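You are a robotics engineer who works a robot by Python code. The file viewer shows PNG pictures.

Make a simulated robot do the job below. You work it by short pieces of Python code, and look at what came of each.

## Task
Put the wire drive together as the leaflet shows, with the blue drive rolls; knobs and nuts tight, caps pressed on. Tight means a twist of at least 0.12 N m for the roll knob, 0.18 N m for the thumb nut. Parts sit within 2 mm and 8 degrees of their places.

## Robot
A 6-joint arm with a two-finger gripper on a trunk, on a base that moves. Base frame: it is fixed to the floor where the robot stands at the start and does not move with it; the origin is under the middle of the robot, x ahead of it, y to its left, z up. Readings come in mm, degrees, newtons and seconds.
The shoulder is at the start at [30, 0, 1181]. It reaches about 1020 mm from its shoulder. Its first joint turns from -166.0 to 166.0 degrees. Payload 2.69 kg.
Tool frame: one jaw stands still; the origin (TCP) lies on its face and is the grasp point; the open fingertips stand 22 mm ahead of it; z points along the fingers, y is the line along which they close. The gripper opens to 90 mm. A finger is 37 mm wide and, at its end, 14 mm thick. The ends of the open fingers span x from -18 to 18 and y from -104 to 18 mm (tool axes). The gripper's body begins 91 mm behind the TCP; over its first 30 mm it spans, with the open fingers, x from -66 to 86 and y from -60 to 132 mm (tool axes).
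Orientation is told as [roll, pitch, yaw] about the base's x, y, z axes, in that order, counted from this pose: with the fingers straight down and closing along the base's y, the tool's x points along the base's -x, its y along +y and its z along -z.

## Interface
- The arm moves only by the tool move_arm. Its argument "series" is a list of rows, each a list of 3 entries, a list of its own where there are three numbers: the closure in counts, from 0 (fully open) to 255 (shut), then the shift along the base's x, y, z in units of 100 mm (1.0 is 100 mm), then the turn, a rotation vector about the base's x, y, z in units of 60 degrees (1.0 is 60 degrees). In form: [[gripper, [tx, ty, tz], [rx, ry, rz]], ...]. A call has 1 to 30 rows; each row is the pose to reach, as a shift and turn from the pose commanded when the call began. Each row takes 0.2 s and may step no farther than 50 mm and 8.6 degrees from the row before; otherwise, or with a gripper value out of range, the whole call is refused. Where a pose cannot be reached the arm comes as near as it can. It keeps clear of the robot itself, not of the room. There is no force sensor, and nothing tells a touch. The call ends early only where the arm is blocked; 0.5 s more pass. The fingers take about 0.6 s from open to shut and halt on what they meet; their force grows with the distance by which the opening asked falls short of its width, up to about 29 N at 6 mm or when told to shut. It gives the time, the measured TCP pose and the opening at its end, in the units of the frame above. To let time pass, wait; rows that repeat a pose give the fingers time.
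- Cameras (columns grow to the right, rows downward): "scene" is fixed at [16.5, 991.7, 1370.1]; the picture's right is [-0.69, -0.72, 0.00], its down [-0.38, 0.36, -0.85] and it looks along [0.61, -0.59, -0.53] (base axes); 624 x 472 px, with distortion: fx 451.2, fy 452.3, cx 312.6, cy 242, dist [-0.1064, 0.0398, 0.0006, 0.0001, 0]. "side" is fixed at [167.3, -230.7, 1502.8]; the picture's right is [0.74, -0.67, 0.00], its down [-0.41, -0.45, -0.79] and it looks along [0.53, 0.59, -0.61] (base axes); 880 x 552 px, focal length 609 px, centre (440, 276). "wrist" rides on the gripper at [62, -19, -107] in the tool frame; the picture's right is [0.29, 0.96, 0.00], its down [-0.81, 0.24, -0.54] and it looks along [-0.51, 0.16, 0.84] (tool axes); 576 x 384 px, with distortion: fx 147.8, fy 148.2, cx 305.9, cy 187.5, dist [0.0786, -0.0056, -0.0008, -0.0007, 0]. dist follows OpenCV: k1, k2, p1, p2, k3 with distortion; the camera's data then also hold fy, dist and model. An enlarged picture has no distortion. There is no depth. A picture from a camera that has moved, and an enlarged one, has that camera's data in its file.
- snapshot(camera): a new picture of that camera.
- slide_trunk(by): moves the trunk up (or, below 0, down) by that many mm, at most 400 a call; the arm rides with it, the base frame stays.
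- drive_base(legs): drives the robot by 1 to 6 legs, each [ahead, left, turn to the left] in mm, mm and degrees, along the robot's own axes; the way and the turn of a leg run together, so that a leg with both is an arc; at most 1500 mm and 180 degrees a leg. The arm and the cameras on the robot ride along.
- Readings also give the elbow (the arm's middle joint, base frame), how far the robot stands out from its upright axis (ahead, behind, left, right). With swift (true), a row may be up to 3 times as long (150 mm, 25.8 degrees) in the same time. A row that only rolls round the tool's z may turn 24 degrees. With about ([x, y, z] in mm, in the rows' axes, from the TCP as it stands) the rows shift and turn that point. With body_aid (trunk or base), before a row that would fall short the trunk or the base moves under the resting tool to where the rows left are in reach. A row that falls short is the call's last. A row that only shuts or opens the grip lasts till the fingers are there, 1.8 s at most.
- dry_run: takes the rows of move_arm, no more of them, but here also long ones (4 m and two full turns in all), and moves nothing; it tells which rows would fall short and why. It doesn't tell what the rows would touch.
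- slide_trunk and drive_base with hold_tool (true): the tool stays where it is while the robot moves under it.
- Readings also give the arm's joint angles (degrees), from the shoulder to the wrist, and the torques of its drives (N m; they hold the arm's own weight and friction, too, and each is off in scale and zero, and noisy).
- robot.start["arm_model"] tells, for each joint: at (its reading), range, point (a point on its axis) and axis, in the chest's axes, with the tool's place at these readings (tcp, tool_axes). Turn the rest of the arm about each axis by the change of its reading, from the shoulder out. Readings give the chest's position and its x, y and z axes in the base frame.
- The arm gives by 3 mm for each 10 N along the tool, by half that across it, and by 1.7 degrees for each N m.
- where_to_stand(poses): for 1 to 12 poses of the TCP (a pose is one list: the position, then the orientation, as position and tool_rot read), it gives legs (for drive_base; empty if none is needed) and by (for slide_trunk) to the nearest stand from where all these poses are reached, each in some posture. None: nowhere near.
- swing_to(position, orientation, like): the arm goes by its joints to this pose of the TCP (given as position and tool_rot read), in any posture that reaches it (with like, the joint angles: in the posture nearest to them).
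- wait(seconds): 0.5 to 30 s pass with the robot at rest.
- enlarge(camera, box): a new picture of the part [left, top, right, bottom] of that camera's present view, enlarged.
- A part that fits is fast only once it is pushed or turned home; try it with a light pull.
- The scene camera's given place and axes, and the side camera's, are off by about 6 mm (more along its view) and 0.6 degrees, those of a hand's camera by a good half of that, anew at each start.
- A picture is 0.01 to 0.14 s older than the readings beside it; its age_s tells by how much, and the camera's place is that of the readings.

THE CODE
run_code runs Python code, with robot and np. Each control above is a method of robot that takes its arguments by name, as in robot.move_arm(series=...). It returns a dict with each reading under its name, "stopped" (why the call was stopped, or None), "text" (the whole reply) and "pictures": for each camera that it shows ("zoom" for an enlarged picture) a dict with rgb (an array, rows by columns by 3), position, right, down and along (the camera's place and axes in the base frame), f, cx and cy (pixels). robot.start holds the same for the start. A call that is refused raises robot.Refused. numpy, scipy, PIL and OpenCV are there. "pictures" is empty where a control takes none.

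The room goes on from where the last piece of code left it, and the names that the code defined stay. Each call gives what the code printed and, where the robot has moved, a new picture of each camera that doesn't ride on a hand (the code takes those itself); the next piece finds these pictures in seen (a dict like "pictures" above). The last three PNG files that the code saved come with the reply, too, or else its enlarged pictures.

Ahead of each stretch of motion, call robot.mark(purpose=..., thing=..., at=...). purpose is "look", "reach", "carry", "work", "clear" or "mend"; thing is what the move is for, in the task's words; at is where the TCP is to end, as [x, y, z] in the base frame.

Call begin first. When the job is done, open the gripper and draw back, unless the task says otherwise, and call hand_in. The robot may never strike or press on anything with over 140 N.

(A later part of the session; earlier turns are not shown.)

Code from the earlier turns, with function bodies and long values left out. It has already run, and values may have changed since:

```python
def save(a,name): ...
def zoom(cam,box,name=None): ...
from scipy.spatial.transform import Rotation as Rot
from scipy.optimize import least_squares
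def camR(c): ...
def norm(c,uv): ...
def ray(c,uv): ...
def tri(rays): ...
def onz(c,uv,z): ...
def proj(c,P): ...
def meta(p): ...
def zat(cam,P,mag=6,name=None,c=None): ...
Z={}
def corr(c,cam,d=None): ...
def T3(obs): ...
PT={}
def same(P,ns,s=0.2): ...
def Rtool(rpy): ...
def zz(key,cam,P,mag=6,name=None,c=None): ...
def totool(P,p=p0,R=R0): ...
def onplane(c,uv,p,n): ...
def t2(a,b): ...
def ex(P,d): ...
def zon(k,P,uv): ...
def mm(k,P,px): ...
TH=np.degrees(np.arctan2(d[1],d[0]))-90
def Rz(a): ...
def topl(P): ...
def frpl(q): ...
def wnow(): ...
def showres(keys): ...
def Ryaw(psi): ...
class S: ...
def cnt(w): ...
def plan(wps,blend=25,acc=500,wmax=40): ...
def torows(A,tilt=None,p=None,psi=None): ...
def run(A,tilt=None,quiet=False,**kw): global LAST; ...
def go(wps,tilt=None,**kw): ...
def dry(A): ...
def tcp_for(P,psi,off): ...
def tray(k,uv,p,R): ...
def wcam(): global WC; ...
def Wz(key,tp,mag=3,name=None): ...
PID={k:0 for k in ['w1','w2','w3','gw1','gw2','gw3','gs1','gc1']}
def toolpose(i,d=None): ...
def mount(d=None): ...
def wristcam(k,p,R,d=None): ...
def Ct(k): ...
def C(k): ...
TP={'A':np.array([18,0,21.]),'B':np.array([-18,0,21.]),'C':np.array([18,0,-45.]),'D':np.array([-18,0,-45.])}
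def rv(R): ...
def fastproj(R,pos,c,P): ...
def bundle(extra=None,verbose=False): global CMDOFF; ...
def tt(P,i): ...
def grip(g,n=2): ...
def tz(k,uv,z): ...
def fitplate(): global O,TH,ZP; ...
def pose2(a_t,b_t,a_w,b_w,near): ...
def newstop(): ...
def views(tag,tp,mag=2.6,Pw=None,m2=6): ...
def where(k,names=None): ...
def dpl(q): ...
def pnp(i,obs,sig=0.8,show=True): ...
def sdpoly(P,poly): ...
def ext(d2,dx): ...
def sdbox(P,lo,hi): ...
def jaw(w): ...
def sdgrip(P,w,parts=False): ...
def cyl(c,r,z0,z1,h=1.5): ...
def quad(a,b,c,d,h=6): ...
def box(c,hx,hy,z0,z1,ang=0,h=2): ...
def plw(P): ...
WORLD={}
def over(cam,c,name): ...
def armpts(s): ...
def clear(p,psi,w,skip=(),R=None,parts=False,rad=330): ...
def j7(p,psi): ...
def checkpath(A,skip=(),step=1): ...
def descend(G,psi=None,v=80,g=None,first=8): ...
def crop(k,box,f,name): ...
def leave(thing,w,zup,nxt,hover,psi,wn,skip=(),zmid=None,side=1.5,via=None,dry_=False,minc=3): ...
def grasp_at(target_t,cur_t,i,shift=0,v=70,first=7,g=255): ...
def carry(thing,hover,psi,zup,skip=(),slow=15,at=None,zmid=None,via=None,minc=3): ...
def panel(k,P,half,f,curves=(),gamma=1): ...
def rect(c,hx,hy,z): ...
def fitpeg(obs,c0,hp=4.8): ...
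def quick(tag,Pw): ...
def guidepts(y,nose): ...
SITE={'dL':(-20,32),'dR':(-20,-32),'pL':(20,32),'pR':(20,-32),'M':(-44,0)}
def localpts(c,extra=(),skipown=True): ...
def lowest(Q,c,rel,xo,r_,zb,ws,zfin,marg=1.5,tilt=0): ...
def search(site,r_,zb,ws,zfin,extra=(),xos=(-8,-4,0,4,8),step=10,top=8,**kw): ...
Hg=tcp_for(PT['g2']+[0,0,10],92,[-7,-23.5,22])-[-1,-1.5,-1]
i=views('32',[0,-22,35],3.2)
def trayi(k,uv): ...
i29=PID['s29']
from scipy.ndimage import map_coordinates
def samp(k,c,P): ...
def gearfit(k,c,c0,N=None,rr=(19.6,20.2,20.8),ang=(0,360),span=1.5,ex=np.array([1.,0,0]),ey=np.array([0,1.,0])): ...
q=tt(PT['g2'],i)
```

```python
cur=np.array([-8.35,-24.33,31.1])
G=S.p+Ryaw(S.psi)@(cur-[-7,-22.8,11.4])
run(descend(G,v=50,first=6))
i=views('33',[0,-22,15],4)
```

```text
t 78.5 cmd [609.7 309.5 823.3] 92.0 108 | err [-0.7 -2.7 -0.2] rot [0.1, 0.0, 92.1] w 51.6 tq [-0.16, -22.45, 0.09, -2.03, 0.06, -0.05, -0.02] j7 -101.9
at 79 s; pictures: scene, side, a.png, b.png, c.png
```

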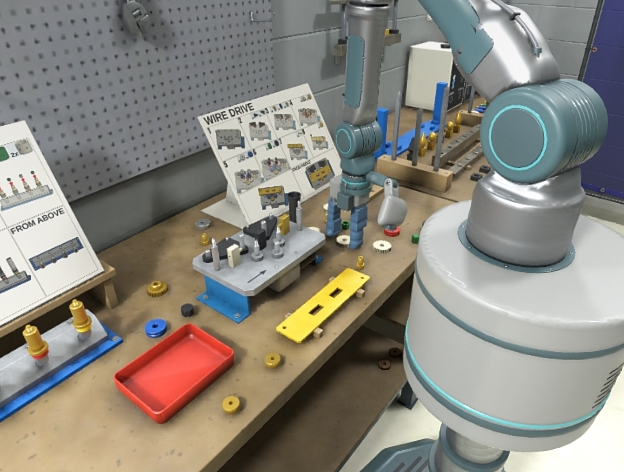

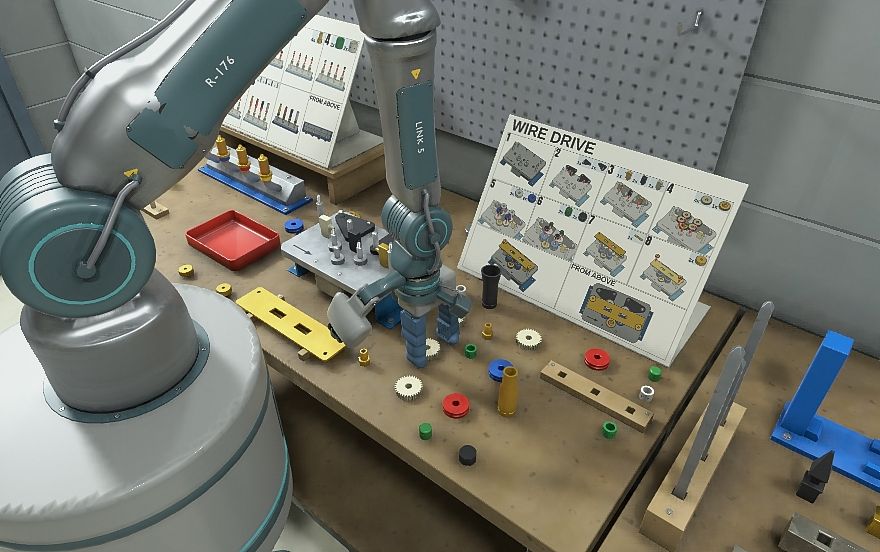

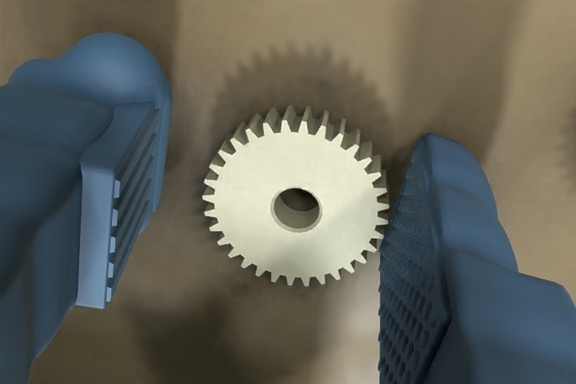

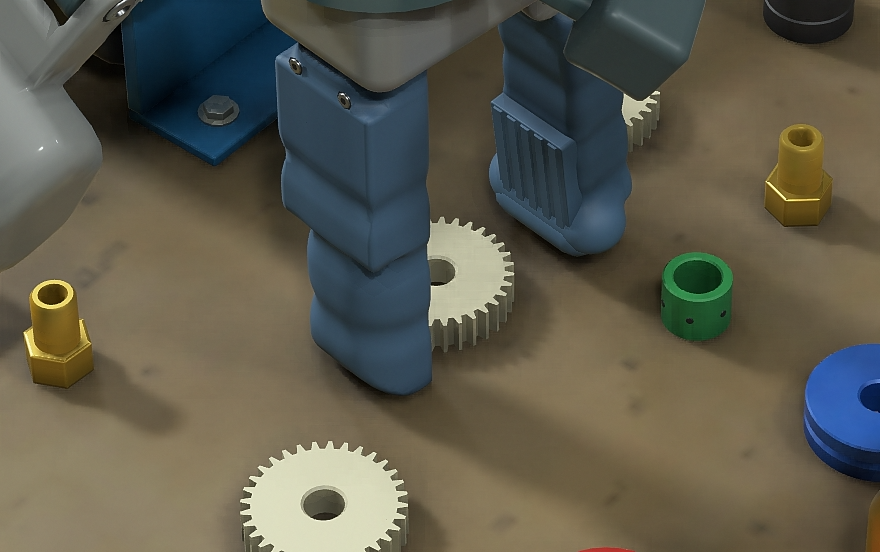

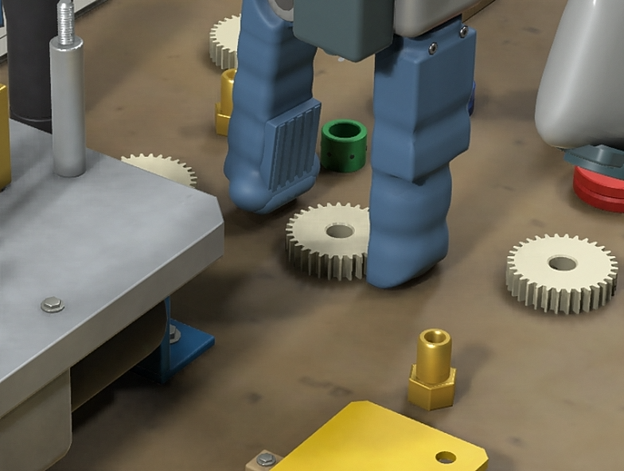

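```python
p,R=pnp(i,[('w33','g2',(297,210)),('s33','S1',(295,66)),('s33','S2',(345,101)),('c33','S1',(433,49)),('c33','S2',(463,32))])
q=tt(PT['g2'],i);print(q,gearfit('w33',Ct('w33'),tz('w33',(297,210),q[2]),32))
G=S.p+Ryaw(S.psi)@[0,-0.7,0]
run([np.r_[G,S.psi,cnt(44)],np.r_[G,S.psi,cnt(38)],np.r_[G,S.psi,255]])
i=views('34',[0,-22,15],4)
```

```text
pose-cmd [-1.52 -2.31 -0.64] [ 0.1  -0.    0.19] res [-0.8  1.   0.8 -1.6 -0.8 -0.5 -1.6  0.   0.9  0.6]
[ -6.35012586 -22.53255742  12.6719682 ] (array([ -5.96850515, -22.72038376,  12.6719682 ]), np.float64(3.0566012056809075), np.float64(34.39650165440976))
t 80.0 cmd [610.4 309.5 823.3] 92.0 255 | err [-0.4 -0.7 -1.5] rot [0.3, -0.2, 92.1] w 37.5 tq [0.09, -21.94, 0.18, -2.18, 0.07, -0.03, -0.01] j7 -101.8
at 80 s; pictures: scene, side, a.png, b.png, c.png
```

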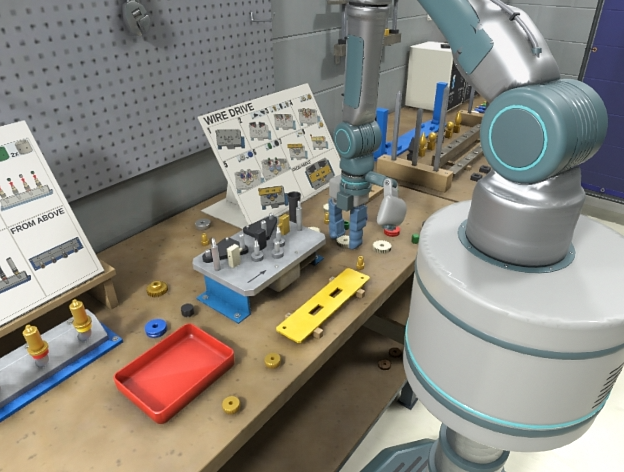

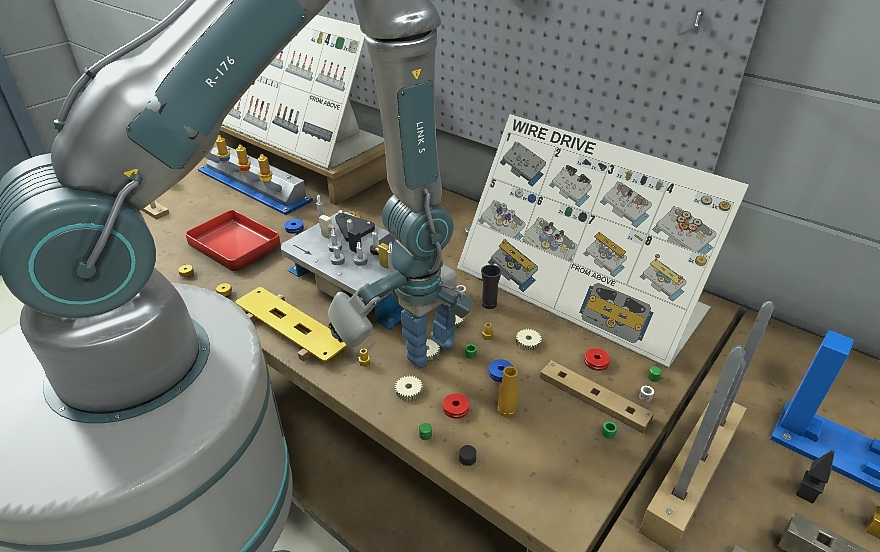

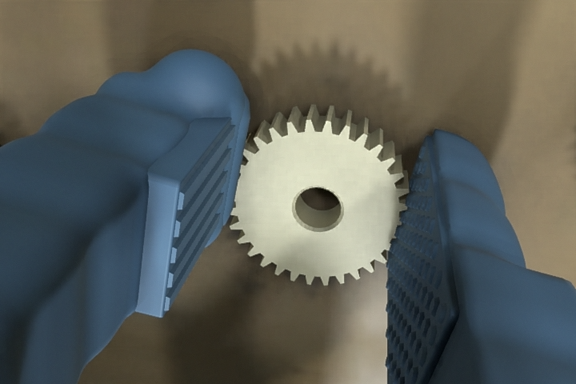

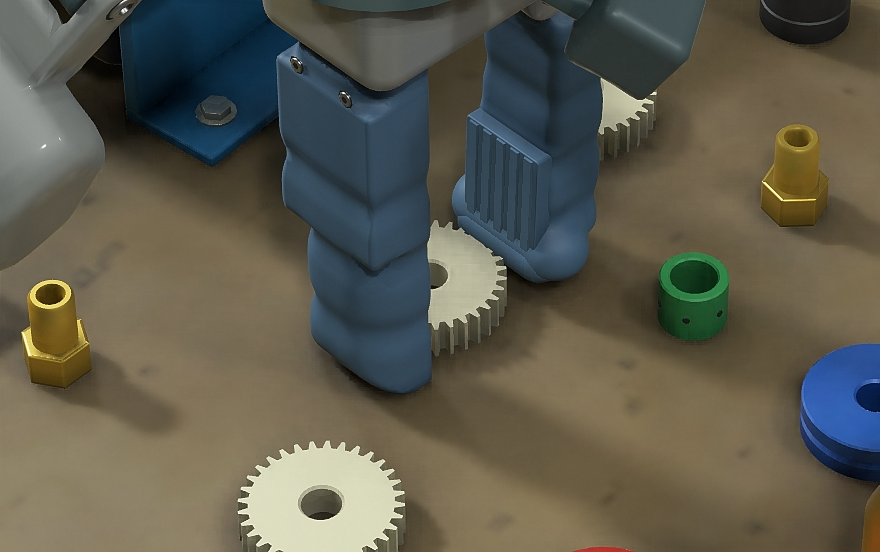

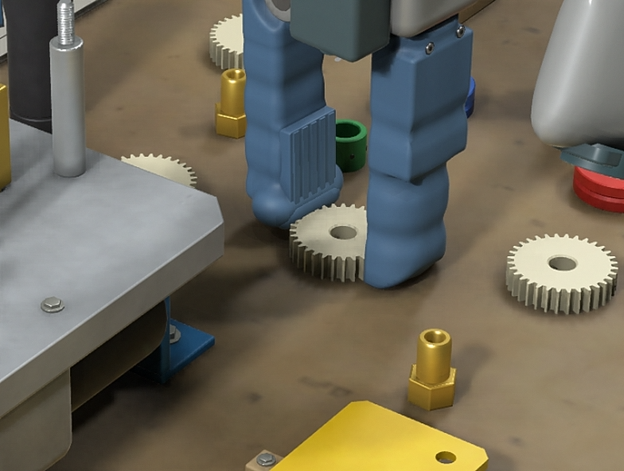

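```python
g0=gearfit('w34',Ct('w34'),tz('w34',(318,209),12.5),32,ang=(0,360));print(g0)
robot.mark(purpose='carry',thing='first white gear',at=tcp_for(frpl([-20,32,42]),TH,g0[0]).round(0).tolist())
go([(S.p+[0,0,20],S.psi,255,50)])
i=views('35',[0,-22,15],4)
print(gearfit('w35',Ct('w35'),g0[0],32))
```

```text
(array([ -5.76505418, -19.45699286,  12.5       ]), np.float64(3.892007958392995), np.float64(23.53212381334275))
t 81.1 cmd [610.4 309.5 843.3] 92.0 255 | err [-3.4 -1.2  2.1] rot [0.3, -0.2, 92.1] w 37.5 tq [-0.59, -21.67, 0.17, -2.46, -0.05, 0.0, 0.02] j7 -101.5
(array([ -5.78304887, -19.45467658,  12.5       ]), np.float64(3.9079520699868926), np.float64(28.09023559241958))
at 81 s; pictures: scene, side, a.png, b.png, c.png
```

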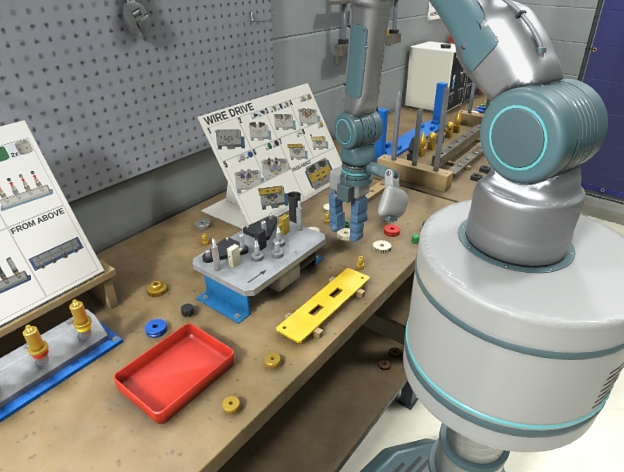

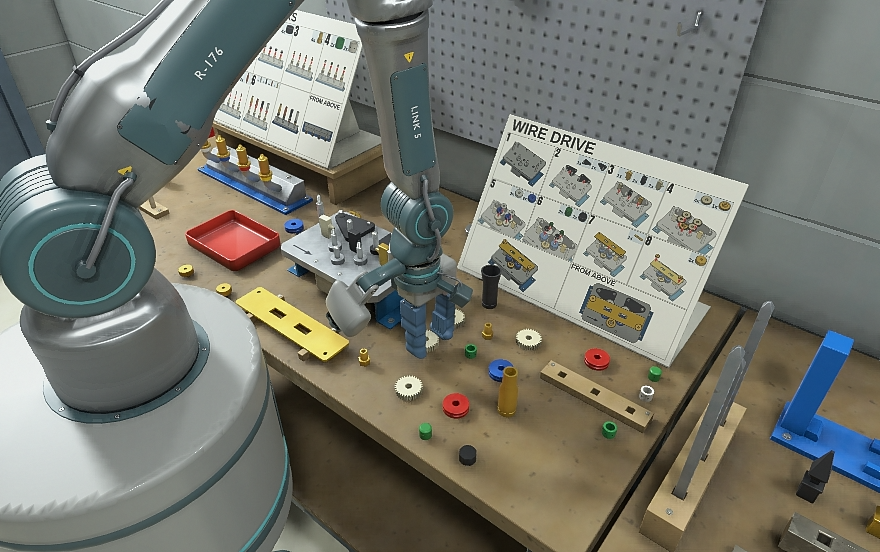

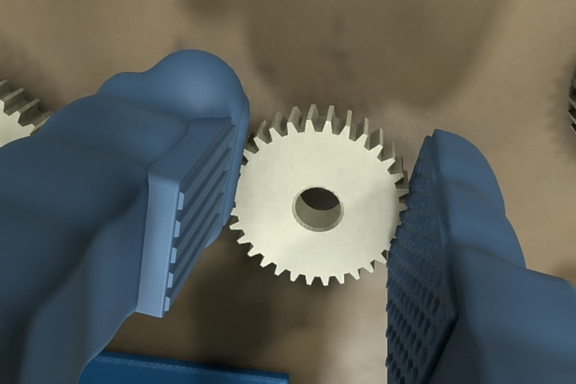

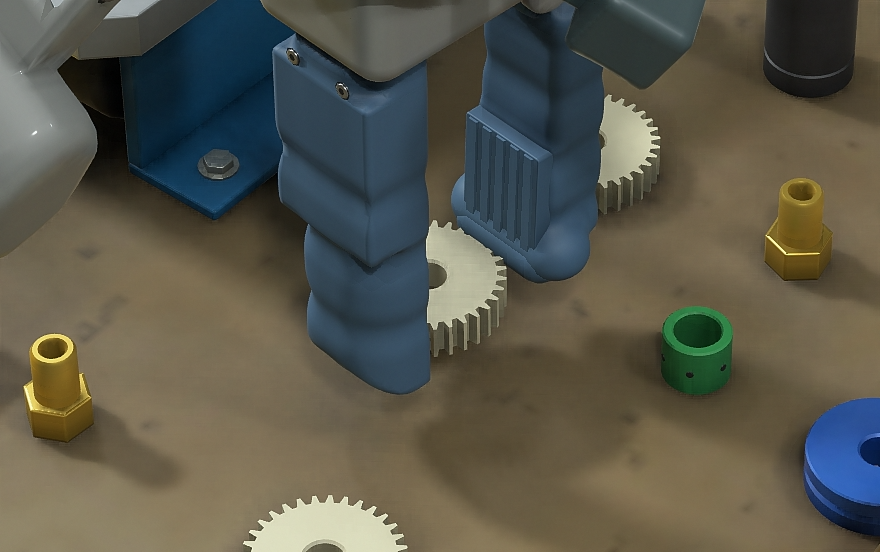

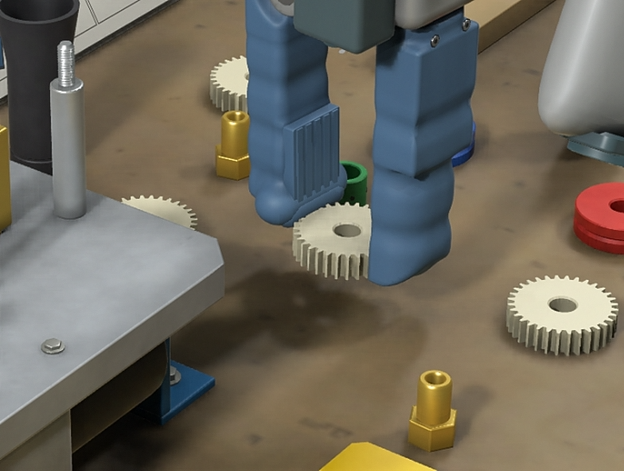

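```python
GT=g0[0].copy()
for s_ in ['dL','dR']:
    c=np.array(SITE[s_],float);Q=localpts(c)
    print(s_,[(rel,round(lowest(Q,c,rel,GT[0],19.45,22.5,(38,43),8.6,1.0),1)) for rel in (-3,-1,0,1,2,3,5,8,12)])
```

```text
dL [(-3, 38.2), (-1, 38.2), (0, 33.1), (1, 33.6), (2, 34.2), (3, 34.8), (5, 35.3), (8, 35.9), (12, 36.5)]
dR [(-3, 41.0), (-1, 39.9), (0, 33.1), (1, 33.6), (2, 34.2), (3, 34.8), (5, 35.3), (8, 35.9), (12, 36.5)]
at 81 s; pictures: none, as the robot has not moved
```

```python
WORLD.pop('g2')
OFFP=np.array([-0.8,-1.9,-0.8])
P=tcp_for(frpl([-20,32,55]),TH+.5,GT)-OFFP
A=plan([([S.p[0],S.p[1],985],S.psi,255,200,45),([P[0],P[1],985],TH+.5,255,240,25),(P+[0,0,10],TH+.5,255,120,5),(P,TH+.5,255,40)])
assert checkpath(A)>3
run(A)
i=views('36',[0,-22,30],2.8,Pw=frpl([-20,32,40]))
```

```text
path 17 rows [(6.3, 'gL', 0, [623.0, 586.0, 943.0, 10.0]), (70.0, 'pins', 0, [610.0, 310.0, 848.0, 92.0])]
t 85.6 cmd [622.8 585.6 943.3] 9.7 255 | err [-0.8 -1.1 -1.7] rot [0.1, 0.2, 9.7] w 37.5 tq [0.01, -20.92, -0.03, -6.67, 0.13, 0.04, -0.03] j7 18.9
at 86 s; pictures: scene, side, a.png, b.png, c.png
```

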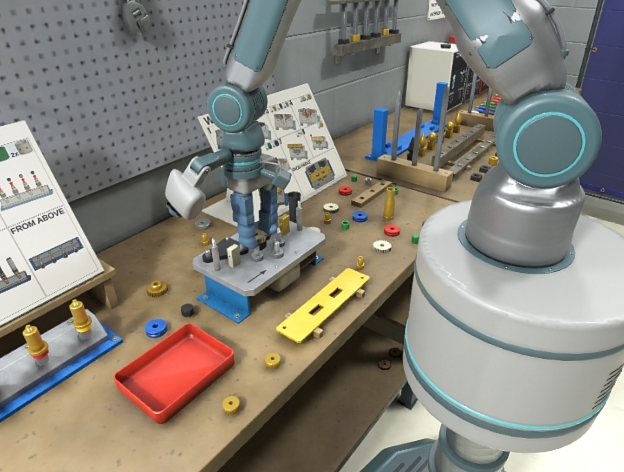

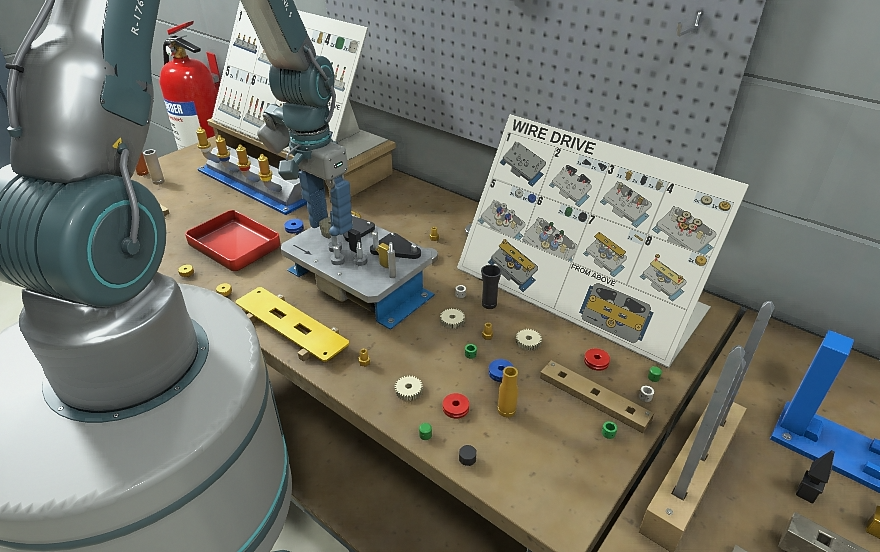

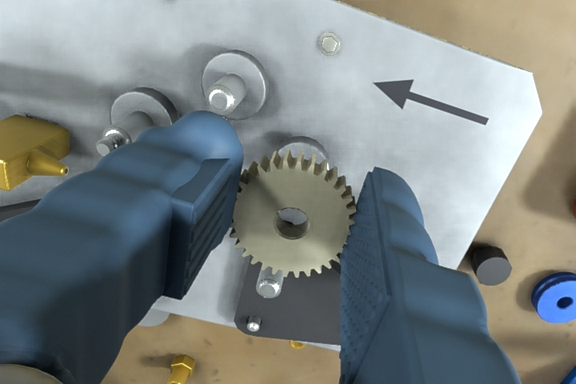

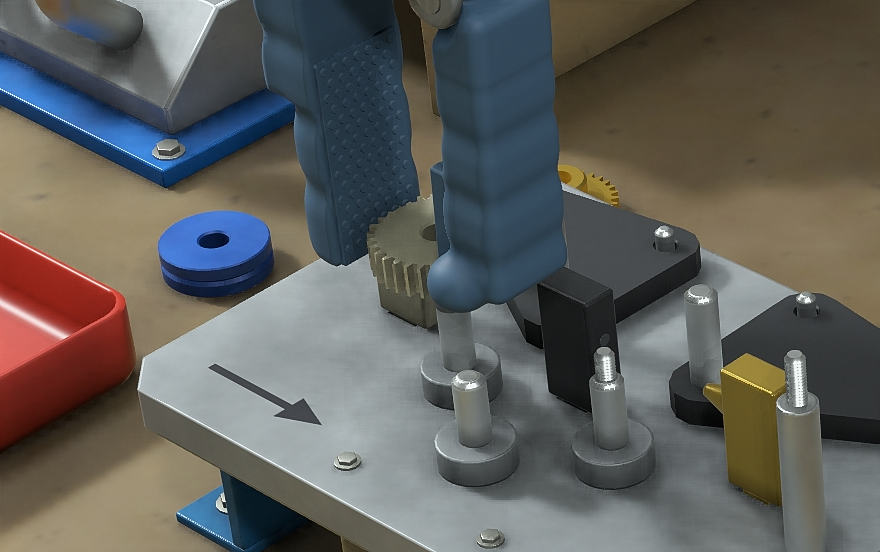

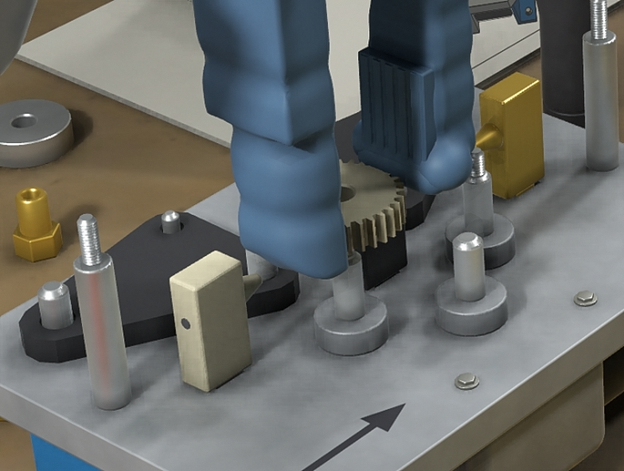

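```python
p,R=pnp(i,[('w36','shM',(220,99)),('w36','shR',(103,147)),('w36','scr1',(329,43)),('w36','arrow',(373,83)),('w36','pinL',(269,290)),('w36','smL',(253.5,326)),('w36','blueL',(565.5,302)),('s36','A',(343,264)),('s36','C',(316,69))])
g1_=gearfit('w36',Ct('w36'),GT,32);print(g1_)
Gw=p+R@GT;print(topl(Gw).round(2))
def circ(P,r_,R=None):
    a=np.linspace(0,2*np.pi,65);R=np.eye(3) if R is None else R
    return np.array(P)+r_*(np.cos(a)[:,None]*R[:,0]+np.sin(a)[:,None]*R[:,1])
def gearcurve(P,ph,R):
    a=np.radians(np.arange(0,360.1,11.25/8)); rr=np.interp((np.degrees(a)-ph)%11.25,[0,1.3,4,7.25,9.95,11.25],[21.25,21.25,18.45,18.45,21.25,21.25])
    return np.array(P)+rr[:,None]*(np.cos(a)[:,None]*R[:,0]+np.sin(a)[:,None]*R[:,1])
cur=[(gearcurve(Gw,g0[1],R),(255,0,0)),(circ(Gw,5.4,R),(255,0,0))]
save(np.hstack([panel(k,Gw,85,3,cur,.7) for k in ('s36','c36')]),'a.png')
```

```text
pose-cmd [-0.74 -0.79 -0.96] [-0.01  0.04  0.02] res [-1.9  1.1  0.6  1.2  0.3  0.2  0.  -0.8 -0.8 -0.6 -1.1  1.3 -1.3  0.5
  2.6  0.5  1.4 -2.7]
(array([ -5.74049974, -19.53005195,  12.5       ]), np.float64(3.6957013018349247), np.float64(14.35708159256063))
[-19.76  33.09  54.84]
at 86 s; pictures: a.png
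```

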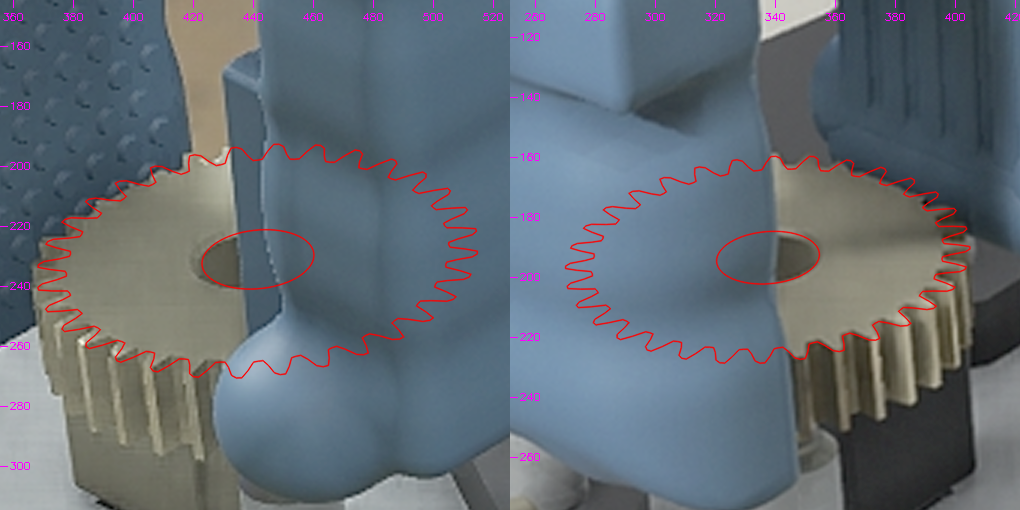

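```python
p_=S.p+dpl([0.05,-1.0,0])
go([(p_+[0,0,-2.5],S.psi,255,12,1),(p_+[0,0,-12],S.psi,255,20)])
i=views('37',[0,-22,25],3.5,Pw=frpl([-20,32,35]))
```

```text
t 86.9 cmd [623.  584.7 931.3] 9.7 255 | err [-0.7 -2.9 -0.2] rot [0.1, 0.2, 9.7] w 37.5 tq [-0.56, -21.26, 0.1, -6.6, 0.1, -0.14, -0.01] j7 18.8
at 87 s; pictures: scene, side, a.png, b.png, c.png
```

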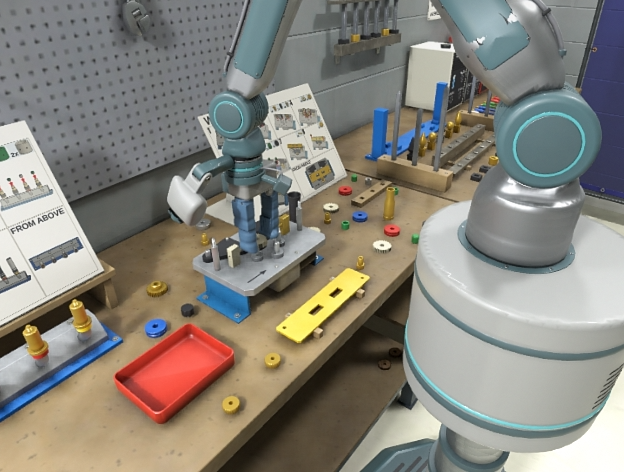

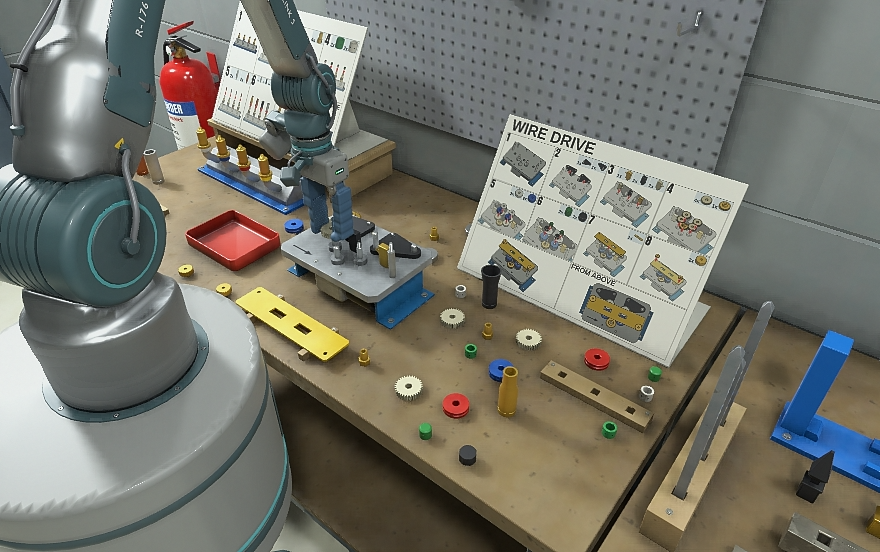

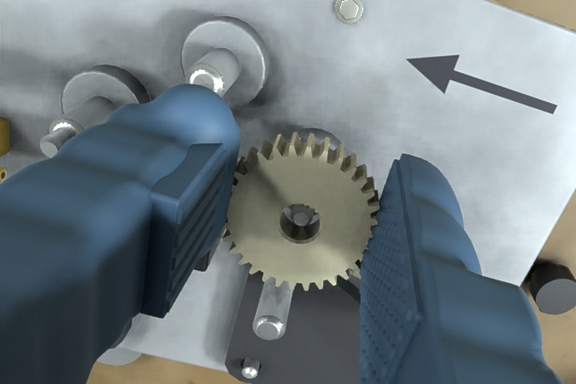

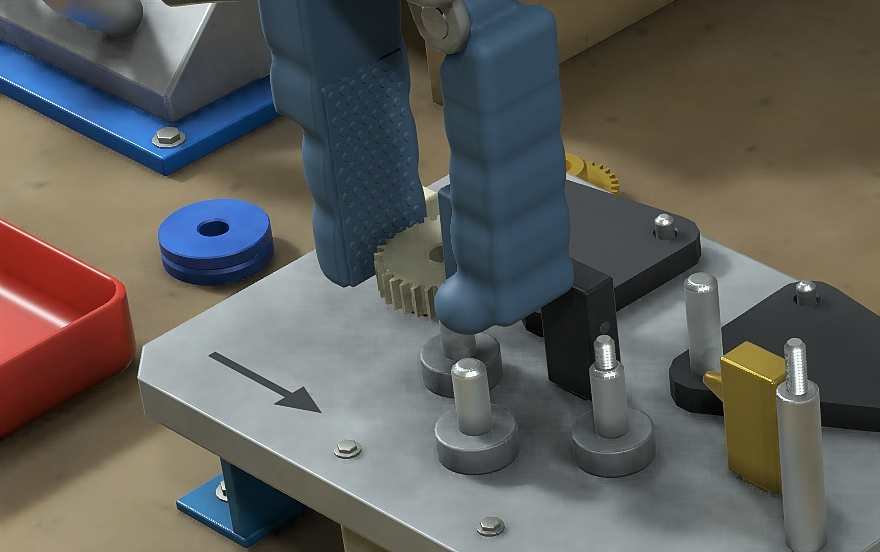

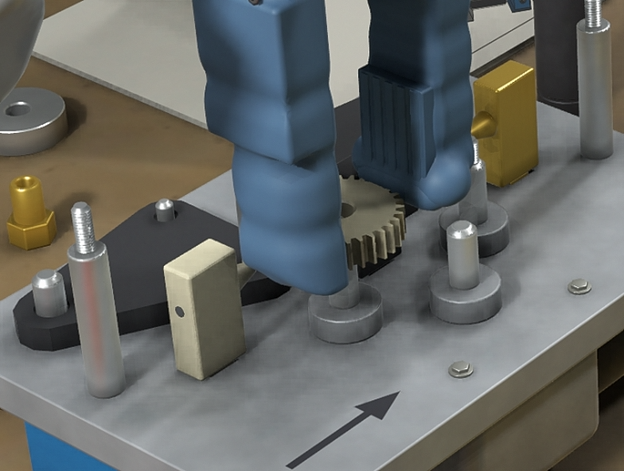

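```python
p,R=pnp(i,[('w37','shL',(302,216)),('w37','shR',(50,146)),('w37','scr1',(350,9)),('w37','arrow',(407,59)),('w37','pinL',(268.5,329)),('w37','smL',(249,373))])
x=topl(p+R@GT);print(x.round(2))
assert np.hypot(x[0]+20,x[1]-32.1)<0.8
robot.mark(purpose='clear',thing='first white gear',at=S.p.round(0).tolist())
grip(cnt(44),1)
i=views('38',[0,-22,25],3.5,Pw=frpl([-20,32,25]))
```

```text
pose-cmd [-0.8  -1.1  -0.23] [-0.03  0.26  0.09] res [-0.3  0.9  0.8  0.7 -0.3 -1.4 -0.4 -0.8  0.6 -0.1 -0.3  0.3]
[-19.84  31.8   43.54]
t 87.7 cmd [623.  584.7 931.3] 9.7 130 | err [-0.7 -3.   0.2] rot [0.1, 0.2, 9.7] w 43.8 tq [0.14, -22.01, 0.21, -5.9, 0.1, -0.12, -0.03] j7 18.9
at 88 s; pictures: scene, side, a.png, b.png, c.png
```

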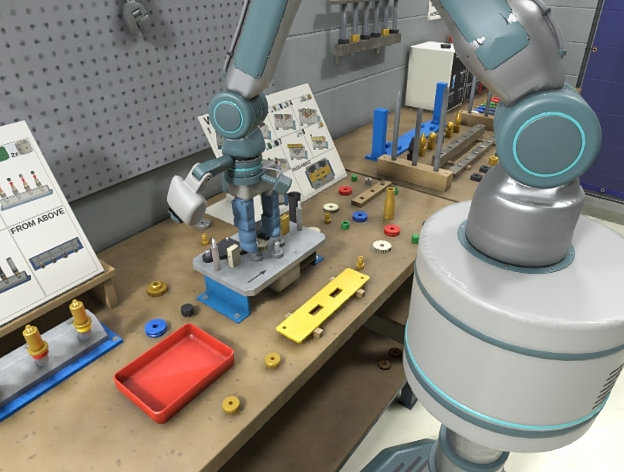

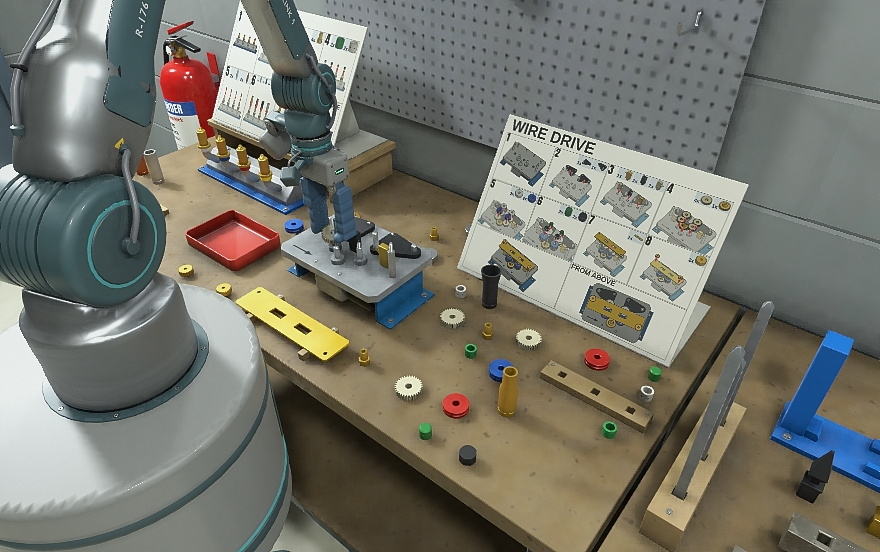

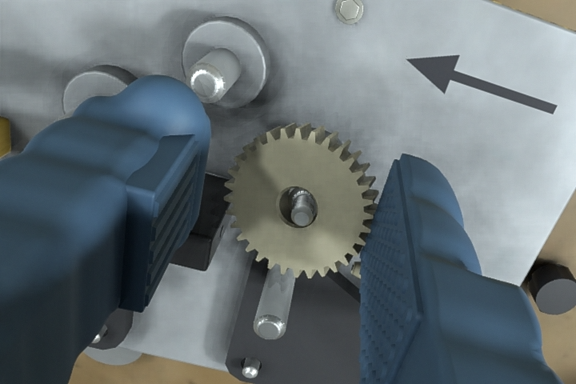

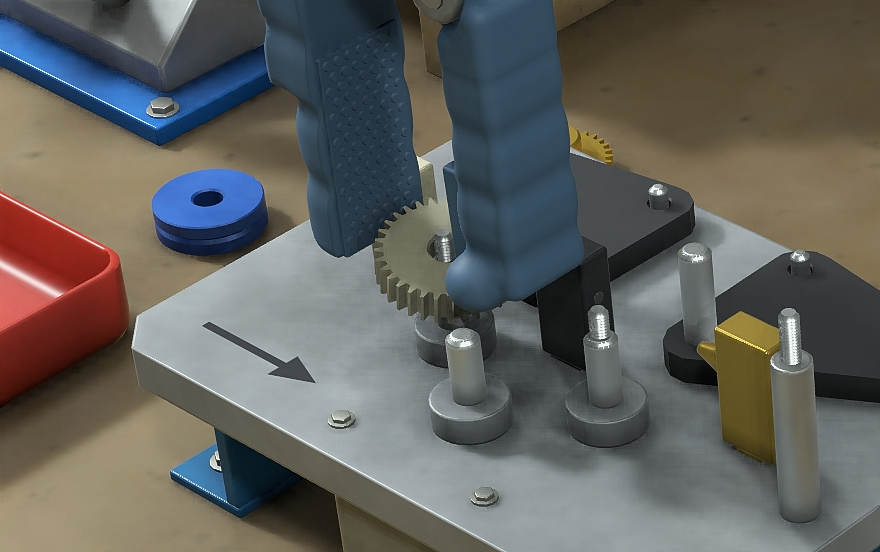

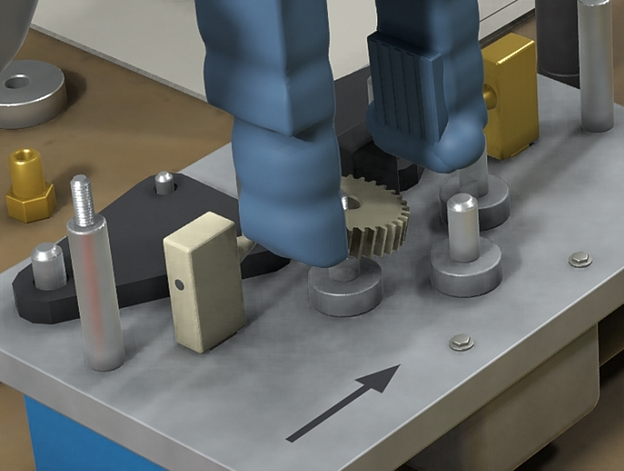

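```python
p_=S.p+Ryaw(S.psi)@[0,3,0]
print(clear(p_+OFFP,S.psi,48))
go([(p_,S.psi,cnt(48),15)])
i=views('39',[0,-22,25],3.5,Pw=frpl([-20,32,25]))
```

```text
[(1.3, 'gM', 2), (67.9, 'pins', 1)]
t 88.6 cmd [622.5 587.6 931.3] 9.7 119 | err [-1.2 -1.5 -1.6] rot [0.1, 0.2, 9.7] w 47.9 tq [0.17, -22.15, 0.1, -5.85, 0.14, -0.14, -0.03] j7 19.2
at 89 s; pictures: scene, side, a.png, b.png, c.png
```

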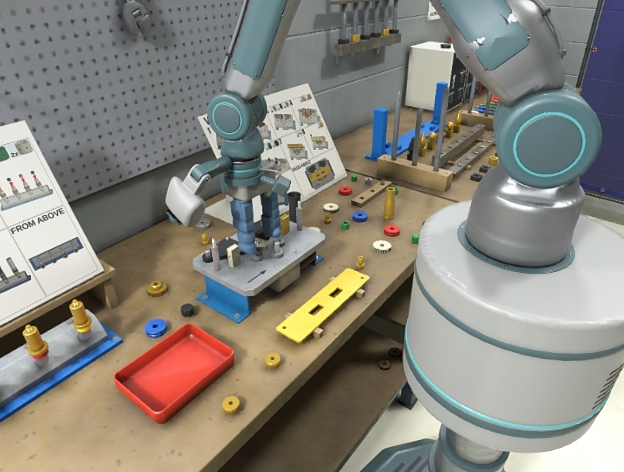

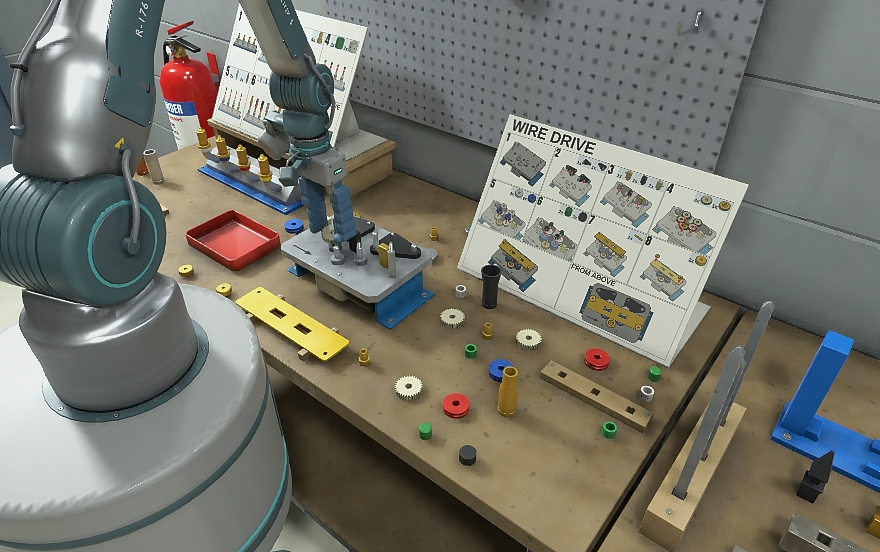

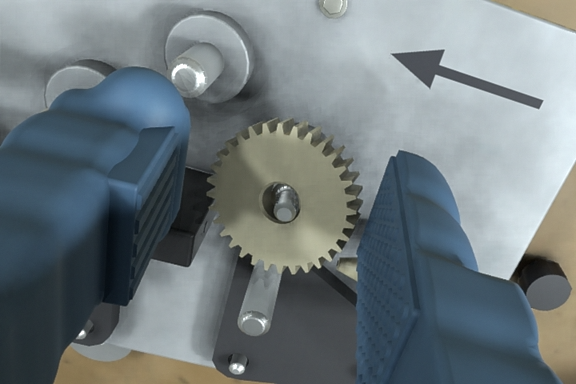

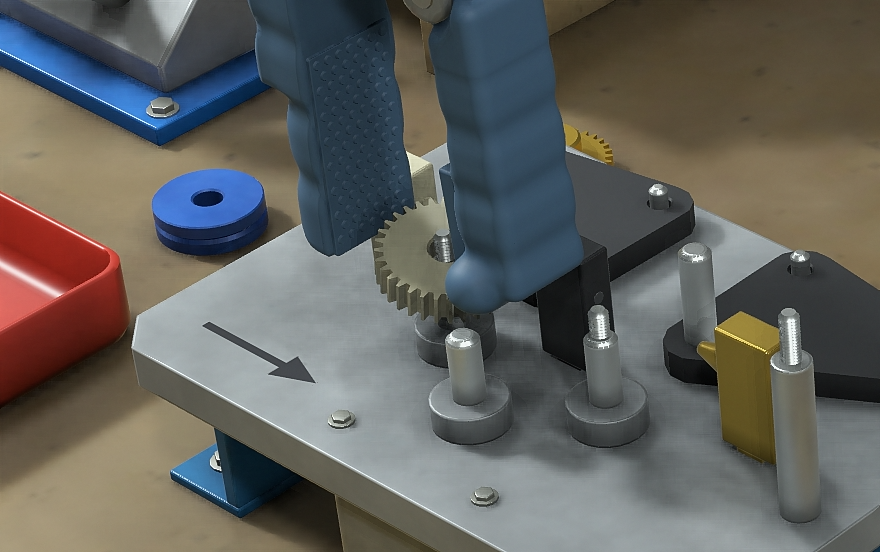

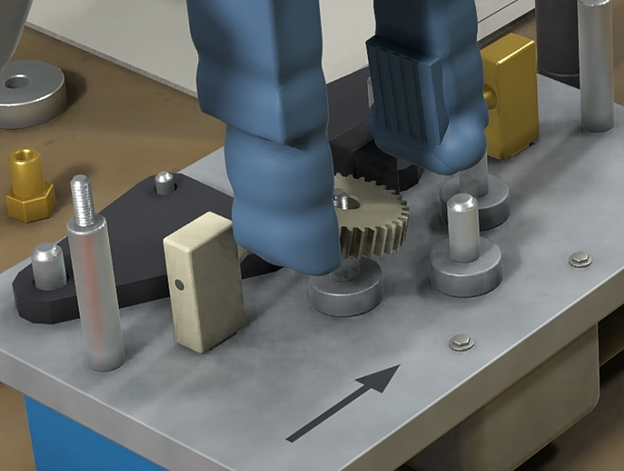

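```python
p,R=pnp(i,[('w39','shL',(285,214)),('w39','shM',(187,77)),('w39','scr1',(333,3)),('w39','arrow',(390,54)),('w39','pinL',(253.5,323)),('w39','smL',(237,369))])
obs={'w39':[(283,120),(317,131),(349,162),(360,202),(347,243),(321,268),(285,275),(248,262),(217,227),(206,190),(221,150),(250,127)],'s39':[(376,243),(384,222),(403,207),(428,199),(379,266),(397,285),(418,293)],'c39':[(350,177),(378,183),(400,198),(408,214),(398,224),(372,229),(350,228)]}
def fitring(obs,x0,r_):
    def f(x):
        Rg=Rot.from_rotvec(np.radians([x[3],x[4],0])).as_matrix();n=Rg[:,2];res=[]
        for k,l in obs.items():
            cv_=proj(C(k),circ(x[:3],r_,Rg)); 
            for uv in l:
                a,b=cv_[:-1],cv_[1:];e=b-a;t=np.clip(((uv-a)*e).sum(1)/(e*e).sum(1),0,1);res.append(np.linalg.norm(a+t[:,None]*e-uv,axis=1).min())
        return np.array(res)
    s=least_squares(f,x0,loss='soft_l1');print('res',s.fun.round(1));return s.x
x=fitring(obs,np.r_[frpl([-20,31,39]),12,0],21.25)
Rg=Rot.from_rotvec(np.radians([x[3],x[4],0])).as_matrix();print(topl(x[:3]).round(1),(Rg[:,2]@Rz(TH)).round(3),np.hypot(x[3],x[4]))
rim=np.array([topl(q) for q in circ(x[:3],19.3,Rg)]);print('high',rim[rim[:,2].argmax()].round(1),'low',rim[rim[:,2].argmin()].round(1))
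print('tip now',topl(p+R@[0,0,22]).round(1))
cur=[(circ(x[:3],21.25,Rg),(255,0,0)),(circ(x[:3],5.4,Rg),(255,0,0))]
save(np.hstack([panel(k,x[:3],85,2,cur,.7) for k in ('w39','s39','c39')]),'a.png')
```

```text
pose-cmd [-1.68 -0.8   0.14] [0.1  0.23 0.09] res [ 0.2 -1.9 -1.6  1.6  0.5 -0.   1.  -0.4  0.8  1.1 -0.7 -0.4]
res [4.1 4.9 5.3 3.1 0.4 0.9 1.8 1.6 0.4 2.  0.6 0.6 1.5 0.4 0.6 1.  0.5 0.6
 1.3 1.8 0.1 2.  0.4 0.6 2.1 3.1]
[-20.3  30.3  36. ] [-0.073 -0.229  0.971] 13.903861530708104
high [-13.7  47.9  40.6] low [-26.8  12.8  31.4]
tip now [-26.7  54.7  34.4]
at 89 s; pictures: a.png
```

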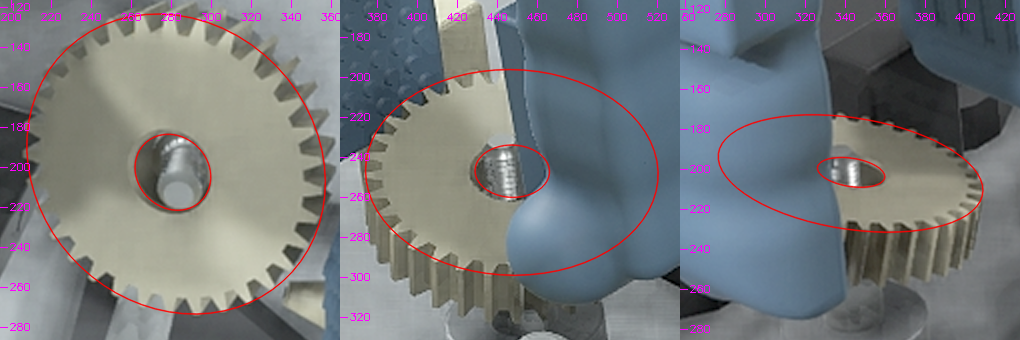

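```python
off=p-S.p
def tipat(q,psi=None): return tcp_for(frpl(q),S.psi if psi is None else psi,[0,0,22])-off
print(clear(tipat([-27.5,43.5,35.5])+off,S.psi,46))
robot.mark(purpose='mend',thing='first white gear',at=tipat([-27.5,43.5,35.5]).round(0).tolist())
go([(tipat([-27,54.7,44]),S.psi,cnt(46),40,3),(tipat([-27.5,43.5,44]),S.psi,cnt(46),40,2),(tipat([-27.5,43.5,41.5]),S.psi,cnt(46),15,.5),(tipat([-27.5,43.5,35.7]),S.psi,cnt(46),6)])
i=views('40',[0,-12,25],3.5,Pw=frpl([-20,32,25]))
```

```text
[(4.0, 'gM', 2), (99, '', 0)]
t 90.6 cmd [623.4 576.5 932.6] 9.7 125 | err [-0.6 -2.7  0.1] rot [0.1, 0.3, 9.7] w 46.0 tq [-0.2, -21.17, 0.17, -6.46, 0.08, -0.14, 0.02] j7 17.9
at 91 s; pictures: scene, side, a.png, b.png, c.png
```

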